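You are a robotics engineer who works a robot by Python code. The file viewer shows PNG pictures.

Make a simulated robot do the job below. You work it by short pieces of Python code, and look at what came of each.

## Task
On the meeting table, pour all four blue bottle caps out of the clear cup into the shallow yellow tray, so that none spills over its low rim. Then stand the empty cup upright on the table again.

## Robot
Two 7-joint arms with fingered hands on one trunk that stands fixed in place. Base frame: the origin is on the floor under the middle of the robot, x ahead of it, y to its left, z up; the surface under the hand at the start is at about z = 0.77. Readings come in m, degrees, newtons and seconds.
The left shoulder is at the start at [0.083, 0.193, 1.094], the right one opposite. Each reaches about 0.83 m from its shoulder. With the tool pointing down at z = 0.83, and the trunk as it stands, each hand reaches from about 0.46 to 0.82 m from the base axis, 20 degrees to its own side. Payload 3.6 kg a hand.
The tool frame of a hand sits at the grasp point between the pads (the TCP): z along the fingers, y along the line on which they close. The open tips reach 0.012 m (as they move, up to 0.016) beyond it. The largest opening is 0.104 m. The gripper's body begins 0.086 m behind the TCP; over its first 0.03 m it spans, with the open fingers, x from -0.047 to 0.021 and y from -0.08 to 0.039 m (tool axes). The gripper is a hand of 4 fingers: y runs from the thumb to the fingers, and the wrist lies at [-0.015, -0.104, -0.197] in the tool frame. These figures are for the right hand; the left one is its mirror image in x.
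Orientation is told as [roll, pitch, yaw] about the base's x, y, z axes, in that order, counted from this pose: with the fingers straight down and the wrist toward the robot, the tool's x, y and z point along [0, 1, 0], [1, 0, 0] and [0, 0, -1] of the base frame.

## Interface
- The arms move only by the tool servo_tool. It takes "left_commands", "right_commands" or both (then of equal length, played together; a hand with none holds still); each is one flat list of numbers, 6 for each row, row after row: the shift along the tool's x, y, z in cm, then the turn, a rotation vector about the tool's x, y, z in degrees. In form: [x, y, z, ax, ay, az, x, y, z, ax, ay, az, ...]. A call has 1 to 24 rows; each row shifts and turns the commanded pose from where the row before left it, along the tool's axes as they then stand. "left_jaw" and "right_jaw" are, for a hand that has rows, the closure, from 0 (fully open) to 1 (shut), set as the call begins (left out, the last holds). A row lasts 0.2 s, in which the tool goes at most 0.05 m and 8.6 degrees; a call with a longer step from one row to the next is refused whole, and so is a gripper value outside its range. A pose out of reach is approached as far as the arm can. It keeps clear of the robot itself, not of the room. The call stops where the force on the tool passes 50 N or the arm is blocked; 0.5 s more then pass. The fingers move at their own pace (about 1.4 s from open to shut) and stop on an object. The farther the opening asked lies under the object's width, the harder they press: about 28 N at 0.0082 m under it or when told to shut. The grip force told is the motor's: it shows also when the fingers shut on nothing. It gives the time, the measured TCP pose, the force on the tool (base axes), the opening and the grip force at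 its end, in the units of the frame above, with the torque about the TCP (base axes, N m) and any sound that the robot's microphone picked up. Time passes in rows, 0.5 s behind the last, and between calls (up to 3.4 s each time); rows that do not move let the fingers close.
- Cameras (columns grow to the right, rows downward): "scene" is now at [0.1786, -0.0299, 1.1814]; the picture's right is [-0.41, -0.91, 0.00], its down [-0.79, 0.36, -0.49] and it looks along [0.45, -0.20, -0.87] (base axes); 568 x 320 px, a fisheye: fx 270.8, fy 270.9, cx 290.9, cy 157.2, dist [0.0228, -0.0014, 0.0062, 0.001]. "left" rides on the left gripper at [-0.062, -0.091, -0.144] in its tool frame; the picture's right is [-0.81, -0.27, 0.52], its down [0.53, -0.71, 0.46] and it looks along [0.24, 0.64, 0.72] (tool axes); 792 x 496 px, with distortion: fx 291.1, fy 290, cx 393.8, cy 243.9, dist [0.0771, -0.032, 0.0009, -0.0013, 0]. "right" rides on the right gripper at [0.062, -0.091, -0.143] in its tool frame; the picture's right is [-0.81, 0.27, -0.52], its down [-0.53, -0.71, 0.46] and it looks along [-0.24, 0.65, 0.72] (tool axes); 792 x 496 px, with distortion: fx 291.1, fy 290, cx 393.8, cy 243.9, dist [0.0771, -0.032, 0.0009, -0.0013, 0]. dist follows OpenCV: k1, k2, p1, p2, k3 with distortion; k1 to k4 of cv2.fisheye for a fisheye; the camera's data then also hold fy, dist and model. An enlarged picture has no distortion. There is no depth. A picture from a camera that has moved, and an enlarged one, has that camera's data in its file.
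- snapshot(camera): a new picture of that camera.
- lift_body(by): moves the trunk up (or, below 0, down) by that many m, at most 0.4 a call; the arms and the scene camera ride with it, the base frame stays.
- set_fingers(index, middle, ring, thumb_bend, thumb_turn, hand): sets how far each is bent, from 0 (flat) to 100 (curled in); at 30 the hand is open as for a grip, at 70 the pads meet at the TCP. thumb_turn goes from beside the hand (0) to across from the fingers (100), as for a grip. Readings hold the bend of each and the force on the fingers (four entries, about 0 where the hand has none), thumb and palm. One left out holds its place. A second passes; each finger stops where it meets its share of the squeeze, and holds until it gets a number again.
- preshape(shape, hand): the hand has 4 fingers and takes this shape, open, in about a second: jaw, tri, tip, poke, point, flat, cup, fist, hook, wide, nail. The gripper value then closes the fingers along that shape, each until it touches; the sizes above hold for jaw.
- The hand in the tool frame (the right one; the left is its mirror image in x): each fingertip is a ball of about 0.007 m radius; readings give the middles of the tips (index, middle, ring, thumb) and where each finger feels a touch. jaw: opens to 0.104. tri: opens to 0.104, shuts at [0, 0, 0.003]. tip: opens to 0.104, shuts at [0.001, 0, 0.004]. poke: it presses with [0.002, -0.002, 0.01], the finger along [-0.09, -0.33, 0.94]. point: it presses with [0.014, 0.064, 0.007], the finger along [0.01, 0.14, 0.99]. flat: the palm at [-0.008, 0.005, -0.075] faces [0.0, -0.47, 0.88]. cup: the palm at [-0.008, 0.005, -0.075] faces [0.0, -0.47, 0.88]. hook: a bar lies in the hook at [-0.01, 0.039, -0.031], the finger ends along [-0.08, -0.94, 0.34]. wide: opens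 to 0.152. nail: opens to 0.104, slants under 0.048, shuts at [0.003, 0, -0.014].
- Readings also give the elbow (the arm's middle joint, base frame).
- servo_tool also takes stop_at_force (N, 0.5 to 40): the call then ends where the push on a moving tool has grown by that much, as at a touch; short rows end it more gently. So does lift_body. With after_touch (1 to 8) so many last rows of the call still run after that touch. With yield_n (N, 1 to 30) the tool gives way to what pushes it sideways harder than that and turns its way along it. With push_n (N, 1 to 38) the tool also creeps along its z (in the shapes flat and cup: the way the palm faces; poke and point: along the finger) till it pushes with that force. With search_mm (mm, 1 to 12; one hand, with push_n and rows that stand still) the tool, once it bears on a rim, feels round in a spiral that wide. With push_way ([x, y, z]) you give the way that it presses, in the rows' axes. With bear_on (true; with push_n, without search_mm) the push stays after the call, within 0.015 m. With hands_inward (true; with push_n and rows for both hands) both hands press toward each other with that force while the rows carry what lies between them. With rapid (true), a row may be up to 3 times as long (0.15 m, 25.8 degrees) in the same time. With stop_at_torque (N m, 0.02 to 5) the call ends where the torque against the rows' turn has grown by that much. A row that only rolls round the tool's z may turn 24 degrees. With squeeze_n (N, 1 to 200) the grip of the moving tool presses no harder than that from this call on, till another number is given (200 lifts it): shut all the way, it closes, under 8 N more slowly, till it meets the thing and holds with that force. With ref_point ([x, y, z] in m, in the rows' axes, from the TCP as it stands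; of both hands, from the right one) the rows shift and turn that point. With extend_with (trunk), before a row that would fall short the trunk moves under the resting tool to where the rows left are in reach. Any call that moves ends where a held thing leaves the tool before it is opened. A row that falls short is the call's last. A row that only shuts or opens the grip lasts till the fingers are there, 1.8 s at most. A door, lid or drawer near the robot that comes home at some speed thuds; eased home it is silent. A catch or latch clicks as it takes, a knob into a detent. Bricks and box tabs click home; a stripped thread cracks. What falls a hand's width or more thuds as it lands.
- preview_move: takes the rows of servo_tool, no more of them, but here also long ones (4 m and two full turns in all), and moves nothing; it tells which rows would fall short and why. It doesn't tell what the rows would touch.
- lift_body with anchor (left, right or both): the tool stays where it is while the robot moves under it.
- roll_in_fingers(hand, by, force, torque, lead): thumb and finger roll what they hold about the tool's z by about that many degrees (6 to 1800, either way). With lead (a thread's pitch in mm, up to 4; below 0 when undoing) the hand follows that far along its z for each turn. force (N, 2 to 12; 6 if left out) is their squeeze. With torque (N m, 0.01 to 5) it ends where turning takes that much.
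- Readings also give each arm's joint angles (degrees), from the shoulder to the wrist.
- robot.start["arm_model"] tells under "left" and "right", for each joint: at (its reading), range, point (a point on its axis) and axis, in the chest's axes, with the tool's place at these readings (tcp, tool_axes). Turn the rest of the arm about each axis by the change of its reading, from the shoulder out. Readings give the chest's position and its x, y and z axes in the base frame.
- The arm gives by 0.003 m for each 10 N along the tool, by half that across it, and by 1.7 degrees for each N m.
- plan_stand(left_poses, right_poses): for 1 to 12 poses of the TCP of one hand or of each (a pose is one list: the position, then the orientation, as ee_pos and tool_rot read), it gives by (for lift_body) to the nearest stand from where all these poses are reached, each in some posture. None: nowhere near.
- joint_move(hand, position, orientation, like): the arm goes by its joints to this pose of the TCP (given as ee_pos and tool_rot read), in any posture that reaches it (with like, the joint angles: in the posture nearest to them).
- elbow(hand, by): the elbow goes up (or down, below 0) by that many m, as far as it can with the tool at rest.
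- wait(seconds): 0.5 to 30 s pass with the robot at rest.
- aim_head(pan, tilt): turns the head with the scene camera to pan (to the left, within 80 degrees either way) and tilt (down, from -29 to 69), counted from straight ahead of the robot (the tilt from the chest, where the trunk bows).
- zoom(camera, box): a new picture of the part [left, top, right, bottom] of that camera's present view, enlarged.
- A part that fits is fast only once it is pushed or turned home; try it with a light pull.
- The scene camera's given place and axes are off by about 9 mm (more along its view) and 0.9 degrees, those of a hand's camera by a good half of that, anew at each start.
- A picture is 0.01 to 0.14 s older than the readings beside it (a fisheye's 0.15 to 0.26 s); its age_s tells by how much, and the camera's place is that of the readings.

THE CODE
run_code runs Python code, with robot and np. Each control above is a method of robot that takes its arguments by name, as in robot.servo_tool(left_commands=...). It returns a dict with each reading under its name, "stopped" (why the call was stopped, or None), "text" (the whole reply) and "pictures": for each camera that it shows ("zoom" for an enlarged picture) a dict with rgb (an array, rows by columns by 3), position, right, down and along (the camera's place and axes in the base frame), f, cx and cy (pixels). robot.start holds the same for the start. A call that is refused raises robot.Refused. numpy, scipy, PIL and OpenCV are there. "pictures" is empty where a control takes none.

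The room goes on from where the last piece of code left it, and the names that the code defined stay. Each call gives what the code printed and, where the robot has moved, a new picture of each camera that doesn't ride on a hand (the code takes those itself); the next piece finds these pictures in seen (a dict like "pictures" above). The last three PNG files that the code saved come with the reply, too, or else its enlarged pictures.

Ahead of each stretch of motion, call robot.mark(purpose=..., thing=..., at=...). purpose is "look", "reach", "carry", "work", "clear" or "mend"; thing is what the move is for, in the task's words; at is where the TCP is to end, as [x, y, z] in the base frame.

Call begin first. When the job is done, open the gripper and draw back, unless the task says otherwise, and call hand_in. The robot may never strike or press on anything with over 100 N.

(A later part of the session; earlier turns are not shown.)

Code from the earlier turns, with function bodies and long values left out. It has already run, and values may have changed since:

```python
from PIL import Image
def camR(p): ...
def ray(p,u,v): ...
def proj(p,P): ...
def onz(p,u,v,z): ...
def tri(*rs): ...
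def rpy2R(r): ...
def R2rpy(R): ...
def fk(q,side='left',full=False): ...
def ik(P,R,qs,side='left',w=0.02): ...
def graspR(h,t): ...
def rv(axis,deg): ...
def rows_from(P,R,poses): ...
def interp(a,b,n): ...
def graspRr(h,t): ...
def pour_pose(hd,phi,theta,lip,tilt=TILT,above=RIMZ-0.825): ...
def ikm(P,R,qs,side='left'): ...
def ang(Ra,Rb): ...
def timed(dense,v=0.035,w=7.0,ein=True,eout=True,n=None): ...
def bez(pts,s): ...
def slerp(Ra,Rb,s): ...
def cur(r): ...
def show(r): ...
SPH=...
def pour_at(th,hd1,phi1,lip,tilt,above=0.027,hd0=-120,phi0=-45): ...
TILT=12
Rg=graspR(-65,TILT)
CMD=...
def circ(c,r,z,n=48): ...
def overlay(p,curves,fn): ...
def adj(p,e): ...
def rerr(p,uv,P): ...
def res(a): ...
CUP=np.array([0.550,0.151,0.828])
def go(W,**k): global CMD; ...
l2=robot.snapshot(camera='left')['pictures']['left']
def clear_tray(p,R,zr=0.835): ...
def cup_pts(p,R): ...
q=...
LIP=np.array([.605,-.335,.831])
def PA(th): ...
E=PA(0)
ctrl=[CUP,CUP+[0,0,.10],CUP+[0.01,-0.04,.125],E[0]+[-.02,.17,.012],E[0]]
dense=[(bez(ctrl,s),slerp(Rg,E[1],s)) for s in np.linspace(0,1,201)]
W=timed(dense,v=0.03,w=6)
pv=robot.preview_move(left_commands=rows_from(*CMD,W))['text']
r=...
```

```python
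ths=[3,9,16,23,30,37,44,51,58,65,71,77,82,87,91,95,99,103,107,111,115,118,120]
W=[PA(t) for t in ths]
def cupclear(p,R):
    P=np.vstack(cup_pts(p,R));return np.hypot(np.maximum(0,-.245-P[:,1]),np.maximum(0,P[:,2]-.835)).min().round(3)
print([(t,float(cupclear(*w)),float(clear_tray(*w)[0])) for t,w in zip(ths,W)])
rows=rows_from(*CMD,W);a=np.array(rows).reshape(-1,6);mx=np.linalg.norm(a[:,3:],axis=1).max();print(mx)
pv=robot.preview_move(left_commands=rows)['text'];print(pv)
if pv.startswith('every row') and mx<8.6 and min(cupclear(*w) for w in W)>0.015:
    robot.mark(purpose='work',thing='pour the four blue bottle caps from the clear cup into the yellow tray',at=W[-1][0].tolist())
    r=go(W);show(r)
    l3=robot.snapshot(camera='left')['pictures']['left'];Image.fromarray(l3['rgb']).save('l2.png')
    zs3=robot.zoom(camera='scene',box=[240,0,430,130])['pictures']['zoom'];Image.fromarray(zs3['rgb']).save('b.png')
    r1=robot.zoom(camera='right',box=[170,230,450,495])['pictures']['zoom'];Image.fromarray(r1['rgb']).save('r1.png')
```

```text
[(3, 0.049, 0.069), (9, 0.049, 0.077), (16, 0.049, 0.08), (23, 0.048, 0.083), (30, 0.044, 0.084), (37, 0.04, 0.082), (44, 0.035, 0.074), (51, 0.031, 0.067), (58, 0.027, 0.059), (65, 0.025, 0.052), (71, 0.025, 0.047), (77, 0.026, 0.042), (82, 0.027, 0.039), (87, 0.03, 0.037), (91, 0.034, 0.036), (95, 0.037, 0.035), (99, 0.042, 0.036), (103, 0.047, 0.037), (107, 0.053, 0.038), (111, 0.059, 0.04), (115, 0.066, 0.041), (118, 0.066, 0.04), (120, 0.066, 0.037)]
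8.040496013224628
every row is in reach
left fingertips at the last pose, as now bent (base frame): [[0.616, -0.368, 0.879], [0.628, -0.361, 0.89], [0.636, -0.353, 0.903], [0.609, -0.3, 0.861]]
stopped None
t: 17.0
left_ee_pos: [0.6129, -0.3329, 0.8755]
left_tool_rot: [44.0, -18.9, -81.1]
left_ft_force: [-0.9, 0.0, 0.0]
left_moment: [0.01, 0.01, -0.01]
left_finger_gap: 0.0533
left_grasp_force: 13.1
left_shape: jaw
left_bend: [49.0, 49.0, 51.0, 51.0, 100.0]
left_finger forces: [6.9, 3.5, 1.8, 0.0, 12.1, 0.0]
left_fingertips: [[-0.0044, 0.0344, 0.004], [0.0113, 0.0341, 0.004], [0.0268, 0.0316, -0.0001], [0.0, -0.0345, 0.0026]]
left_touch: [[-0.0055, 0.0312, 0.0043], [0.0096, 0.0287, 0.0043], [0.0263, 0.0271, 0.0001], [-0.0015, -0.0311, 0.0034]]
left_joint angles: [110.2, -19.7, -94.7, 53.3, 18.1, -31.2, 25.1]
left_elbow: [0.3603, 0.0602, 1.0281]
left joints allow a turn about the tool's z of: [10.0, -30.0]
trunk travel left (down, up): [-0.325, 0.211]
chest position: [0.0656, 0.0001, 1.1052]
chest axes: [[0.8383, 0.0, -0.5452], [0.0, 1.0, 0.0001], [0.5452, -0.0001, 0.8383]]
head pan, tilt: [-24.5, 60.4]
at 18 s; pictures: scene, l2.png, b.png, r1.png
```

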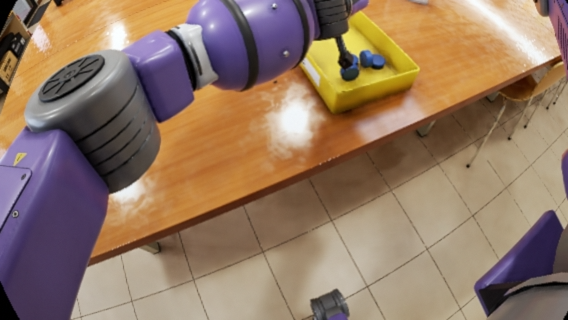

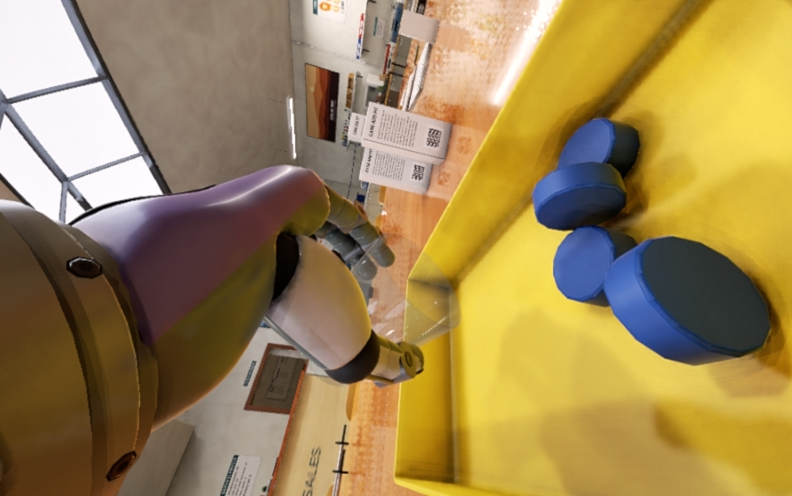

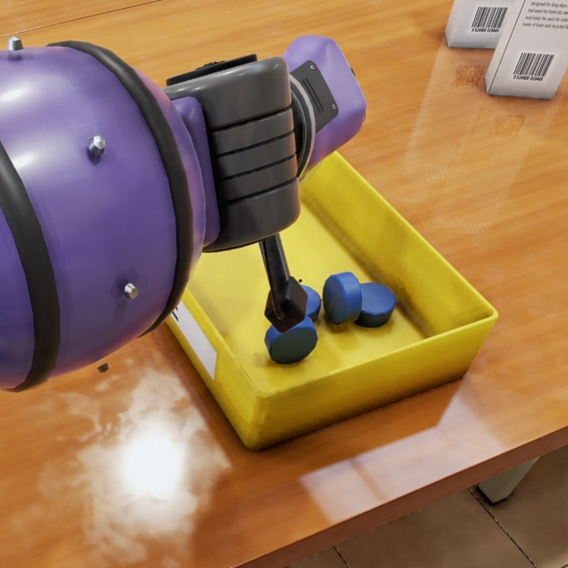

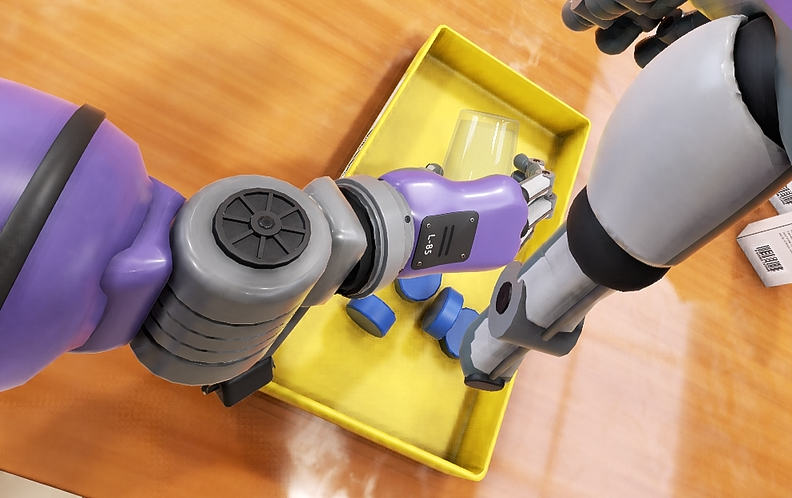

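```python
S=CMD[0];END=CUP+[0,0,.010]
ctrl=[S,S+[0,0.01,.06],S+[-.01,.05,.10],np.array([.56,-.05,.96]),END+[0,-0.005,.11],END]
dense=[(bez(ctrl,s),PA(120*max(0,1-s/0.8))[1]) for s in np.linspace(0,1,301)]
W=timed(dense,v=0.04,w=8.2);print(len(W))
rows=rows_from(*CMD,W);a=np.array(rows).reshape(-1,6);print(np.linalg.norm(a[:,3:],axis=1).max(),np.linalg.norm(a[:,:3],axis=1).max())
q=np.array(r['left_joint angles'])
for p,R in W:
    q,e=ikm(p,R,q);F=fk(q,full=True)[2];rim,bs=cup_pts(p,R)
    print(p,round(ang(R,Rg)),q.round(0),round(e,1),F[5],*clear_tray(p,R),cupclear(p,R),bs[:,2].min().round(3))
print(robot.preview_move(left_commands=rows[:144])['text'])
```

```text
25
7.684408334766933 3.9574711459287686
[ 0.611 -0.332  0.878] 130 [108. -19. -90.  54.  19. -33.  22.] 0.0 [ 0.466 -0.205  0.992] 0.046 11 0.067 0.885
[ 0.611 -0.329  0.888] 125 [110. -18. -90.  55.  23. -34.  25.] 0.0 [ 0.469 -0.201  1.005] 0.053 1 0.071 0.888
[ 0.61  -0.324  0.9  ] 118 [112. -17. -90.  58.  26. -35.  31.] 0.0 [ 0.473 -0.193  1.02 ] 0.057 0 0.072 0.893
[ 0.609 -0.316  0.911] 110 [114. -14. -90.  61.  28. -36.  38.] 0.0 [ 0.476 -0.182  1.032] 0.06 0 0.069 0.896
[ 0.607 -0.305  0.921] 103 [115. -11. -90.  66.  28. -37.  47.] 0.0 [ 0.477 -0.168  1.04 ] 0.062 0 0.067 0.898
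[ 0.604 -0.291  0.929] 95 [115.  -7. -89.  71.  28. -39.  55.] 0.0 [ 0.476 -0.15   1.046] 0.065 0 0.065 0.899
[ 0.602 -0.274  0.936] 88 [114.  -3. -87.  76.  26. -41.  61.] 0.0 [ 0.473 -0.13   1.049] 0.068 0 0.065 0.9
[ 0.598 -0.255  0.941] 81 [111.   1. -83.  82.  23. -44.  67.] 0.0 [ 0.469 -0.108  1.049] 0.073 0 0.064 0.899
[ 0.595 -0.234  0.945] 74 [108.   5. -80.  88.  21. -46.  72.] 0.0 [ 0.464 -0.085  1.048] 0.08 0 0.064 0.899
[ 0.591 -0.211  0.948] 68 [105.   9. -77.  93.  19. -48.  77.] 0.0 [ 0.457 -0.06   1.045] 0.091 0 0.062 0.897
[ 0.588 -0.187  0.95 ] 61 [101.  13. -74.  99.  17. -50.  81.] 0.0 [ 0.451 -0.035  1.041] 0.103 0 0.06 0.895
[ 0.584 -0.162  0.952] 55 [ 98.  18. -71. 104.  15. -51.  86.] 0.0 [ 0.443 -0.01   1.035] 0.119 0 0.058 0.893
[ 0.58  -0.136  0.952] 49 [ 94.  22. -68. 108.  13. -51.  90.] 0.0 [0.436 0.016 1.029] 0.136 0 0.056 0.891
[ 0.577 -0.11   0.951] 43 [ 90.  26. -65. 112.  12. -51.  94.] 0.0 [0.428 0.041 1.022] 0.148 0 0.053 0.888
[ 0.573 -0.083  0.949] 37 [ 85.  30. -62. 116.  10. -51.  99.] 0.0 [0.42  0.067 1.014] 0.148 0 0.05 0.885
[ 0.57  -0.056  0.947] 31 [ 81.  33. -59. 119.   9. -49. 103.] 0.0 [0.412 0.092 1.005] 0.148 0 0.047 0.882
[ 0.567 -0.028  0.944] 25 [ 76.  37. -55. 122.   8. -47. 108.] 0.0 [0.404 0.116 0.995] 0.147 0 0.043 0.878
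[ 0.564 -0.001  0.939] 19 [ 71.  41. -51. 123.   7. -45. 112.] 0.0 [0.397 0.141 0.985] 0.14 5 0.039 0.874
[0.561 0.025 0.934] 13 [ 65.  44. -47. 125.   7. -41. 117.] 0.0 [0.39  0.164 0.973] 0.131 5 0.034 0.869
[0.558 0.051 0.927] 8 [ 60.  47. -42. 125.   6. -38. 122.] 0.0 [0.384 0.187 0.961] 0.121 5 0.028 0.863
[0.556 0.077 0.918] 1 [ 53.  49. -37. 125.   6. -33. 127.] 0.0 [0.378 0.21  0.946] 0.108 5 0.021 0.856
[0.553 0.109 0.902] 0 [ 48.  53. -33. 123.   6. -25. 130.] 0.0 [0.375 0.243 0.928] 0.091 8 0.006 0.841
[0.551 0.138 0.875] 0 [ 42.  55. -30. 119.   4. -17. 131.] 0.0 [0.373 0.272 0.902] 0.064 8 0.0 0.814
[0.55  0.149 0.85 ] 0 [ 39.  54. -28. 115.   2. -12. 130.] 0.0 [0.373 0.283 0.876] 0.039 8 0.0 0.789
[0.55  0.151 0.838] 0 [ 38.  52. -28. 113.   1. -10. 129.] 0.0 [0.372 0.285 0.864] 0.027 8 0.0 0.777
every row is in reach
left fingertips at the last pose, as now bent (base frame): [[0.584, 0.16, 0.854], [0.582, 0.162, 0.838], [0.577, 0.168, 0.824], [0.52, 0.132, 0.849]]
at 18 s; pictures: scene
```

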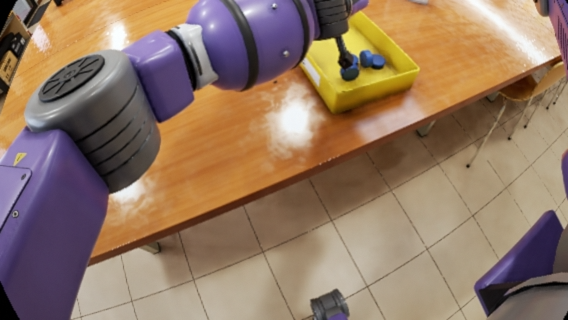

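```python
W=timed(dense,v=0.04,w=8.2,n=24)
rows=rows_from(*CMD,W);a=np.array(rows).reshape(-1,6);print(np.linalg.norm(a[:,3:],axis=1).max(),np.linalg.norm(a[:,:3],axis=1).max())
robot.mark(purpose='carry',thing='empty clear cup',at=CUP.tolist())
r=go(W);show(r)
zl4=robot.zoom(camera='left',box=[280,180,540,460])['pictures']['zoom'];Image.fromarray(zl4['rgb']).save('a.png')
zs4=robot.zoom(camera='scene',box=[60,80,170,190])['pictures']['zoom'];Image.fromarray(zs4['rgb']).save('b.png')
```

```text
8.03250382808271 4.136837021906119
stopped None
t: 23.0
left_ee_pos: [0.5503, 0.1523, 0.8371]
left_tool_rot: [-78.0, 0.1, 25.1]
left_ft_force: [0.3, 0.8, -0.3]
left_moment: [-0.02, -0.02, 0.03]
left_finger_gap: 0.0538
left_grasp_force: 12.5
left_shape: jaw
left_bend: [48.0, 49.0, 51.0, 51.0, 100.0]
left_finger forces: [6.9, 3.7, 1.6, 0.0, 12.1, 0.1]
left_fingertips: [[-0.0063, 0.0342, 0.004], [0.0113, 0.0341, 0.004], [0.0283, 0.0335, 0.0004], [0.0, -0.0345, 0.0026]]
left_touch: [[-0.0065, 0.0312, 0.0044], [0.0101, 0.0294, 0.0039], [0.0271, 0.0274, 0.0007], [0.0002, -0.03, 0.0024]]
left_joint angles: [36.6, 51.1, -26.1, 112.8, 9.1, -10.7, 120.6]
left_elbow: [0.1227, 0.4309, 0.8905]
left joints allow a turn about the tool's z of: [360.0, -180.0]
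trunk travel left (down, up): [-0.325, 0.211]
chest position: [0.0677, 0.0002, 1.1061]
chest axes: [[0.8388, 0.0, -0.5444], [0.0, 1.0, 0.0], [0.5444, 0.0, 0.8388]]
head pan, tilt: [-24.5, 60.4]
at 23 s; pictures: scene, a.png, b.png
```

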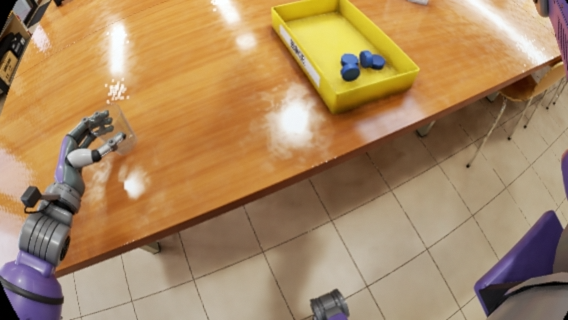

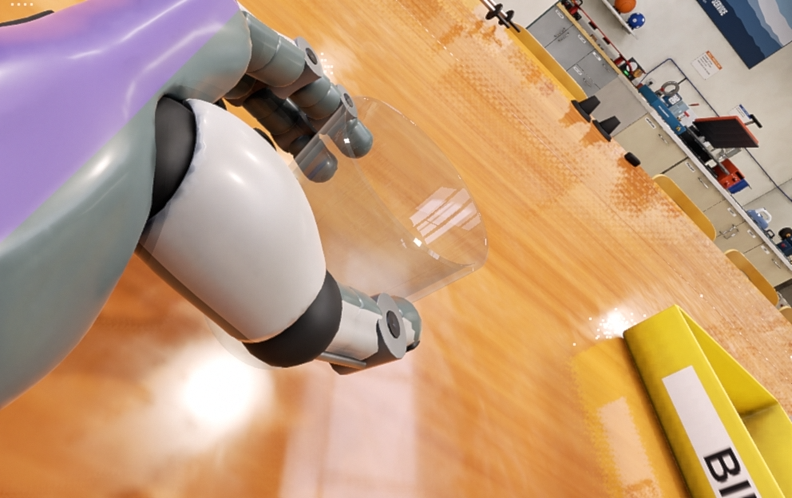

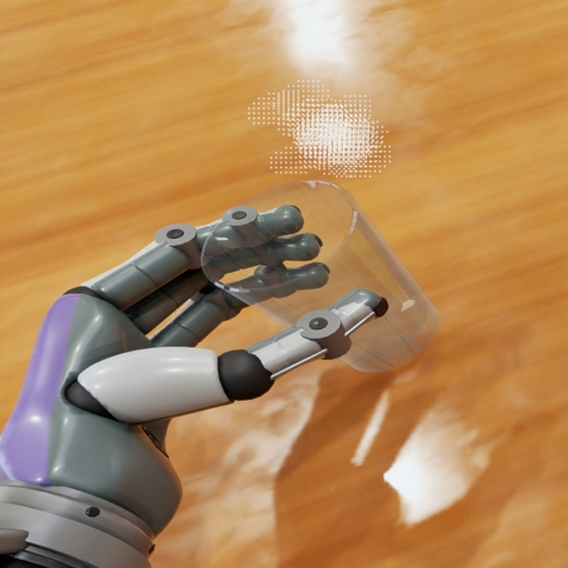

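```python
W=[(CUP+[0,0,dz],Rg) for dz in (.006,.003,.001,-.0005,-.002)]
r=go(W,stop_at_force=2.5);show(r)
```

```text
stopped None
t: 24.5
left_ee_pos: [0.5511, 0.1514, 0.8279]
left_tool_rot: [-78.0, 0.0, 25.2]
left_ft_force: [-0.6, 0.4, 1.9]
left_moment: [-0.01, -0.03, -0.02]
left_finger_gap: 0.0538
left_grasp_force: 13.5
left_shape: jaw
left_bend: [48.0, 49.0, 51.0, 50.0, 99.0]
left_finger forces: [7.1, 3.2, 1.7, 0.1, 11.7, 0.0]
left_fingertips: [[-0.0063, 0.0342, 0.004], [0.0113, 0.0341, 0.004], [0.0275, 0.0321, 0.0004], [-0.0014, -0.0351, 0.0033]]
left_touch: [[-0.007, 0.0307, 0.0038], [0.0103, 0.0291, 0.0045], [0.0262, 0.0271, -0.0003], [-0.0011, -0.0294, 0.0024]]
left_joint angles: [36.2, 49.8, -26.3, 111.3, 8.5, -9.5, 119.8]
left_elbow: [0.1221, 0.4234, 0.886]
left joints allow a turn about the tool's z of: [360.0, -180.0]
trunk travel left (down, up): [-0.325, 0.211]
chest position: [0.0675, 0.0002, 1.1061]
chest axes: [[0.8389, 0.0, -0.5443], [0.0, 1.0, 0.0], [0.5443, 0.0, 0.8389]]
head pan, tilt: [-24.5, 60.4]
at 25 s; pictures: scene
```

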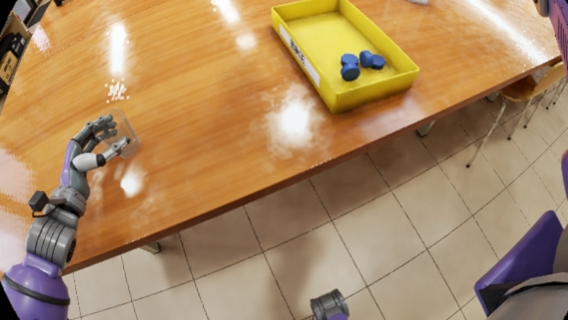

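```python
S=CMD[0];END=S-0.10*Rg[:,2]+[0,0,.09]
ctrl=[S,S-0.06*Rg[:,2]+[0,0,.005],END]
dense=[(bez(ctrl,s),Rg) for s in np.linspace(0,1,51)]
W=timed(dense,v=0.028)
print(robot.preview_move(left_commands=rows_from(*CMD,W))['text'])
robot.mark(purpose='clear',thing='empty clear cup',at=END.tolist())
r=robot.servo_tool(left_commands=[0]*6,left_jaw=0.0);print(r['left_finger_gap'],r['left_finger forces'],r['stopped'])
if r['left_finger_gap']>0.095:
    r=go(W);show(r)
zs5=robot.zoom(camera='scene',box=[80,90,160,170])['pictures']['zoom'];Image.fromarray(zs5['rgb']).save('a.png')
zs6=robot.zoom(camera='scene',box=[260,0,430,120])['pictures']['zoom'];Image.fromarray(zs6['rgb']).save('b.png')
l5=robot.snapshot(camera='left')['pictures']['left'];Image.fromarray(l5['rgb']).save('l2.png')
```

```text
every row is in reach
left fingertips at the last pose, as now bent (base frame): [[0.543, 0.25, 0.942], [0.541, 0.252, 0.925], [0.536, 0.258, 0.91], [0.479, 0.222, 0.937]]
0.0962 [0.0, 0.1, 0.0, 0.1, 0.0, 0.1] None
stopped None
t: 31.8
left_ee_pos: [0.5102, 0.2389, 0.9364]
left_tool_rot: [-77.8, 0.0, 25.0]
left_ft_force: [0.1, -0.1, 0.3]
left_moment: [-0.01, 0.01, 0.02]
left_finger_gap: 0.0962
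left_grasp_force: 0.1
left_shape: jaw
left_bend: [32.0, 30.0, 30.0, 35.0, 97.0]
left_finger forces: [0.1, 0.0, 0.0, 0.0, 0.0, 0.0]
left_fingertips: [[-0.0056, 0.0543, 0.0043], [0.0109, 0.0594, 0.004], [0.0264, 0.0599, 0.0016], [0.0009, -0.0586, 0.0012]]
left_joint angles: [6.2, 74.2, 9.2, 124.1, 21.4, -4.3, 129.6]
left_elbow: [0.0715, 0.4967, 1.0084]
left joints allow a turn about the tool's z of: [360.0, -170.0]
trunk travel left (down, up): [-0.325, 0.211]
chest position: [0.0677, 0.0002, 1.1061]
chest axes: [[0.8388, 0.0, -0.5444], [0.0, 1.0, 0.0], [0.5444, 0.0, 0.8388]]
head pan, tilt: [-24.5, 60.4]
at 33 s; pictures: scene, a.png, b.png, l2.png
```

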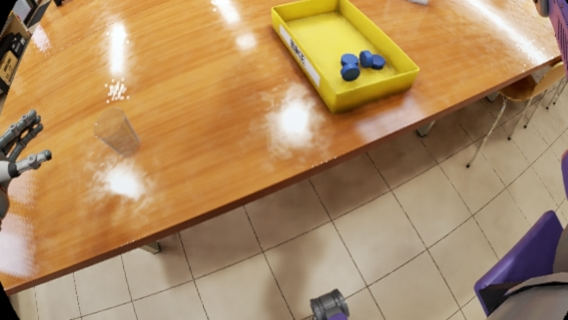

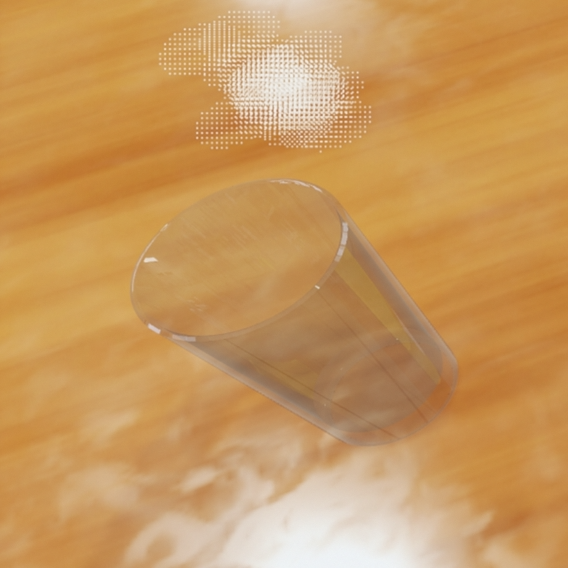

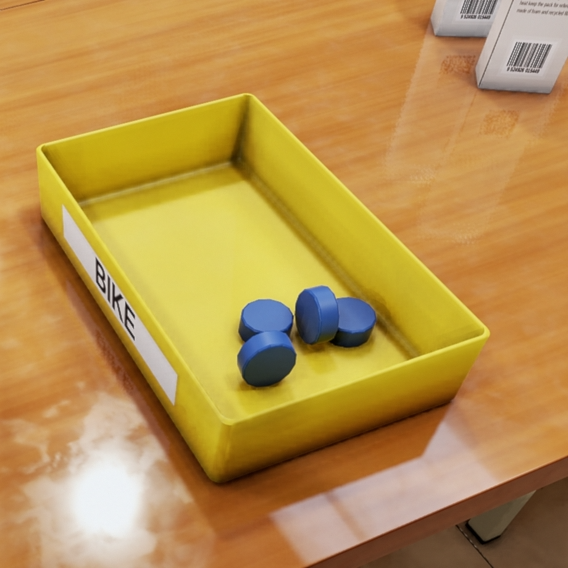

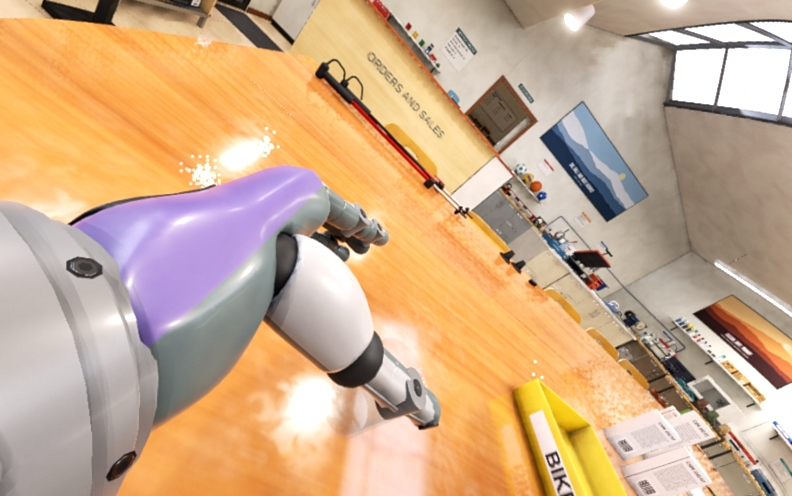

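Request:
hand_in()

```text
Handed in.
```

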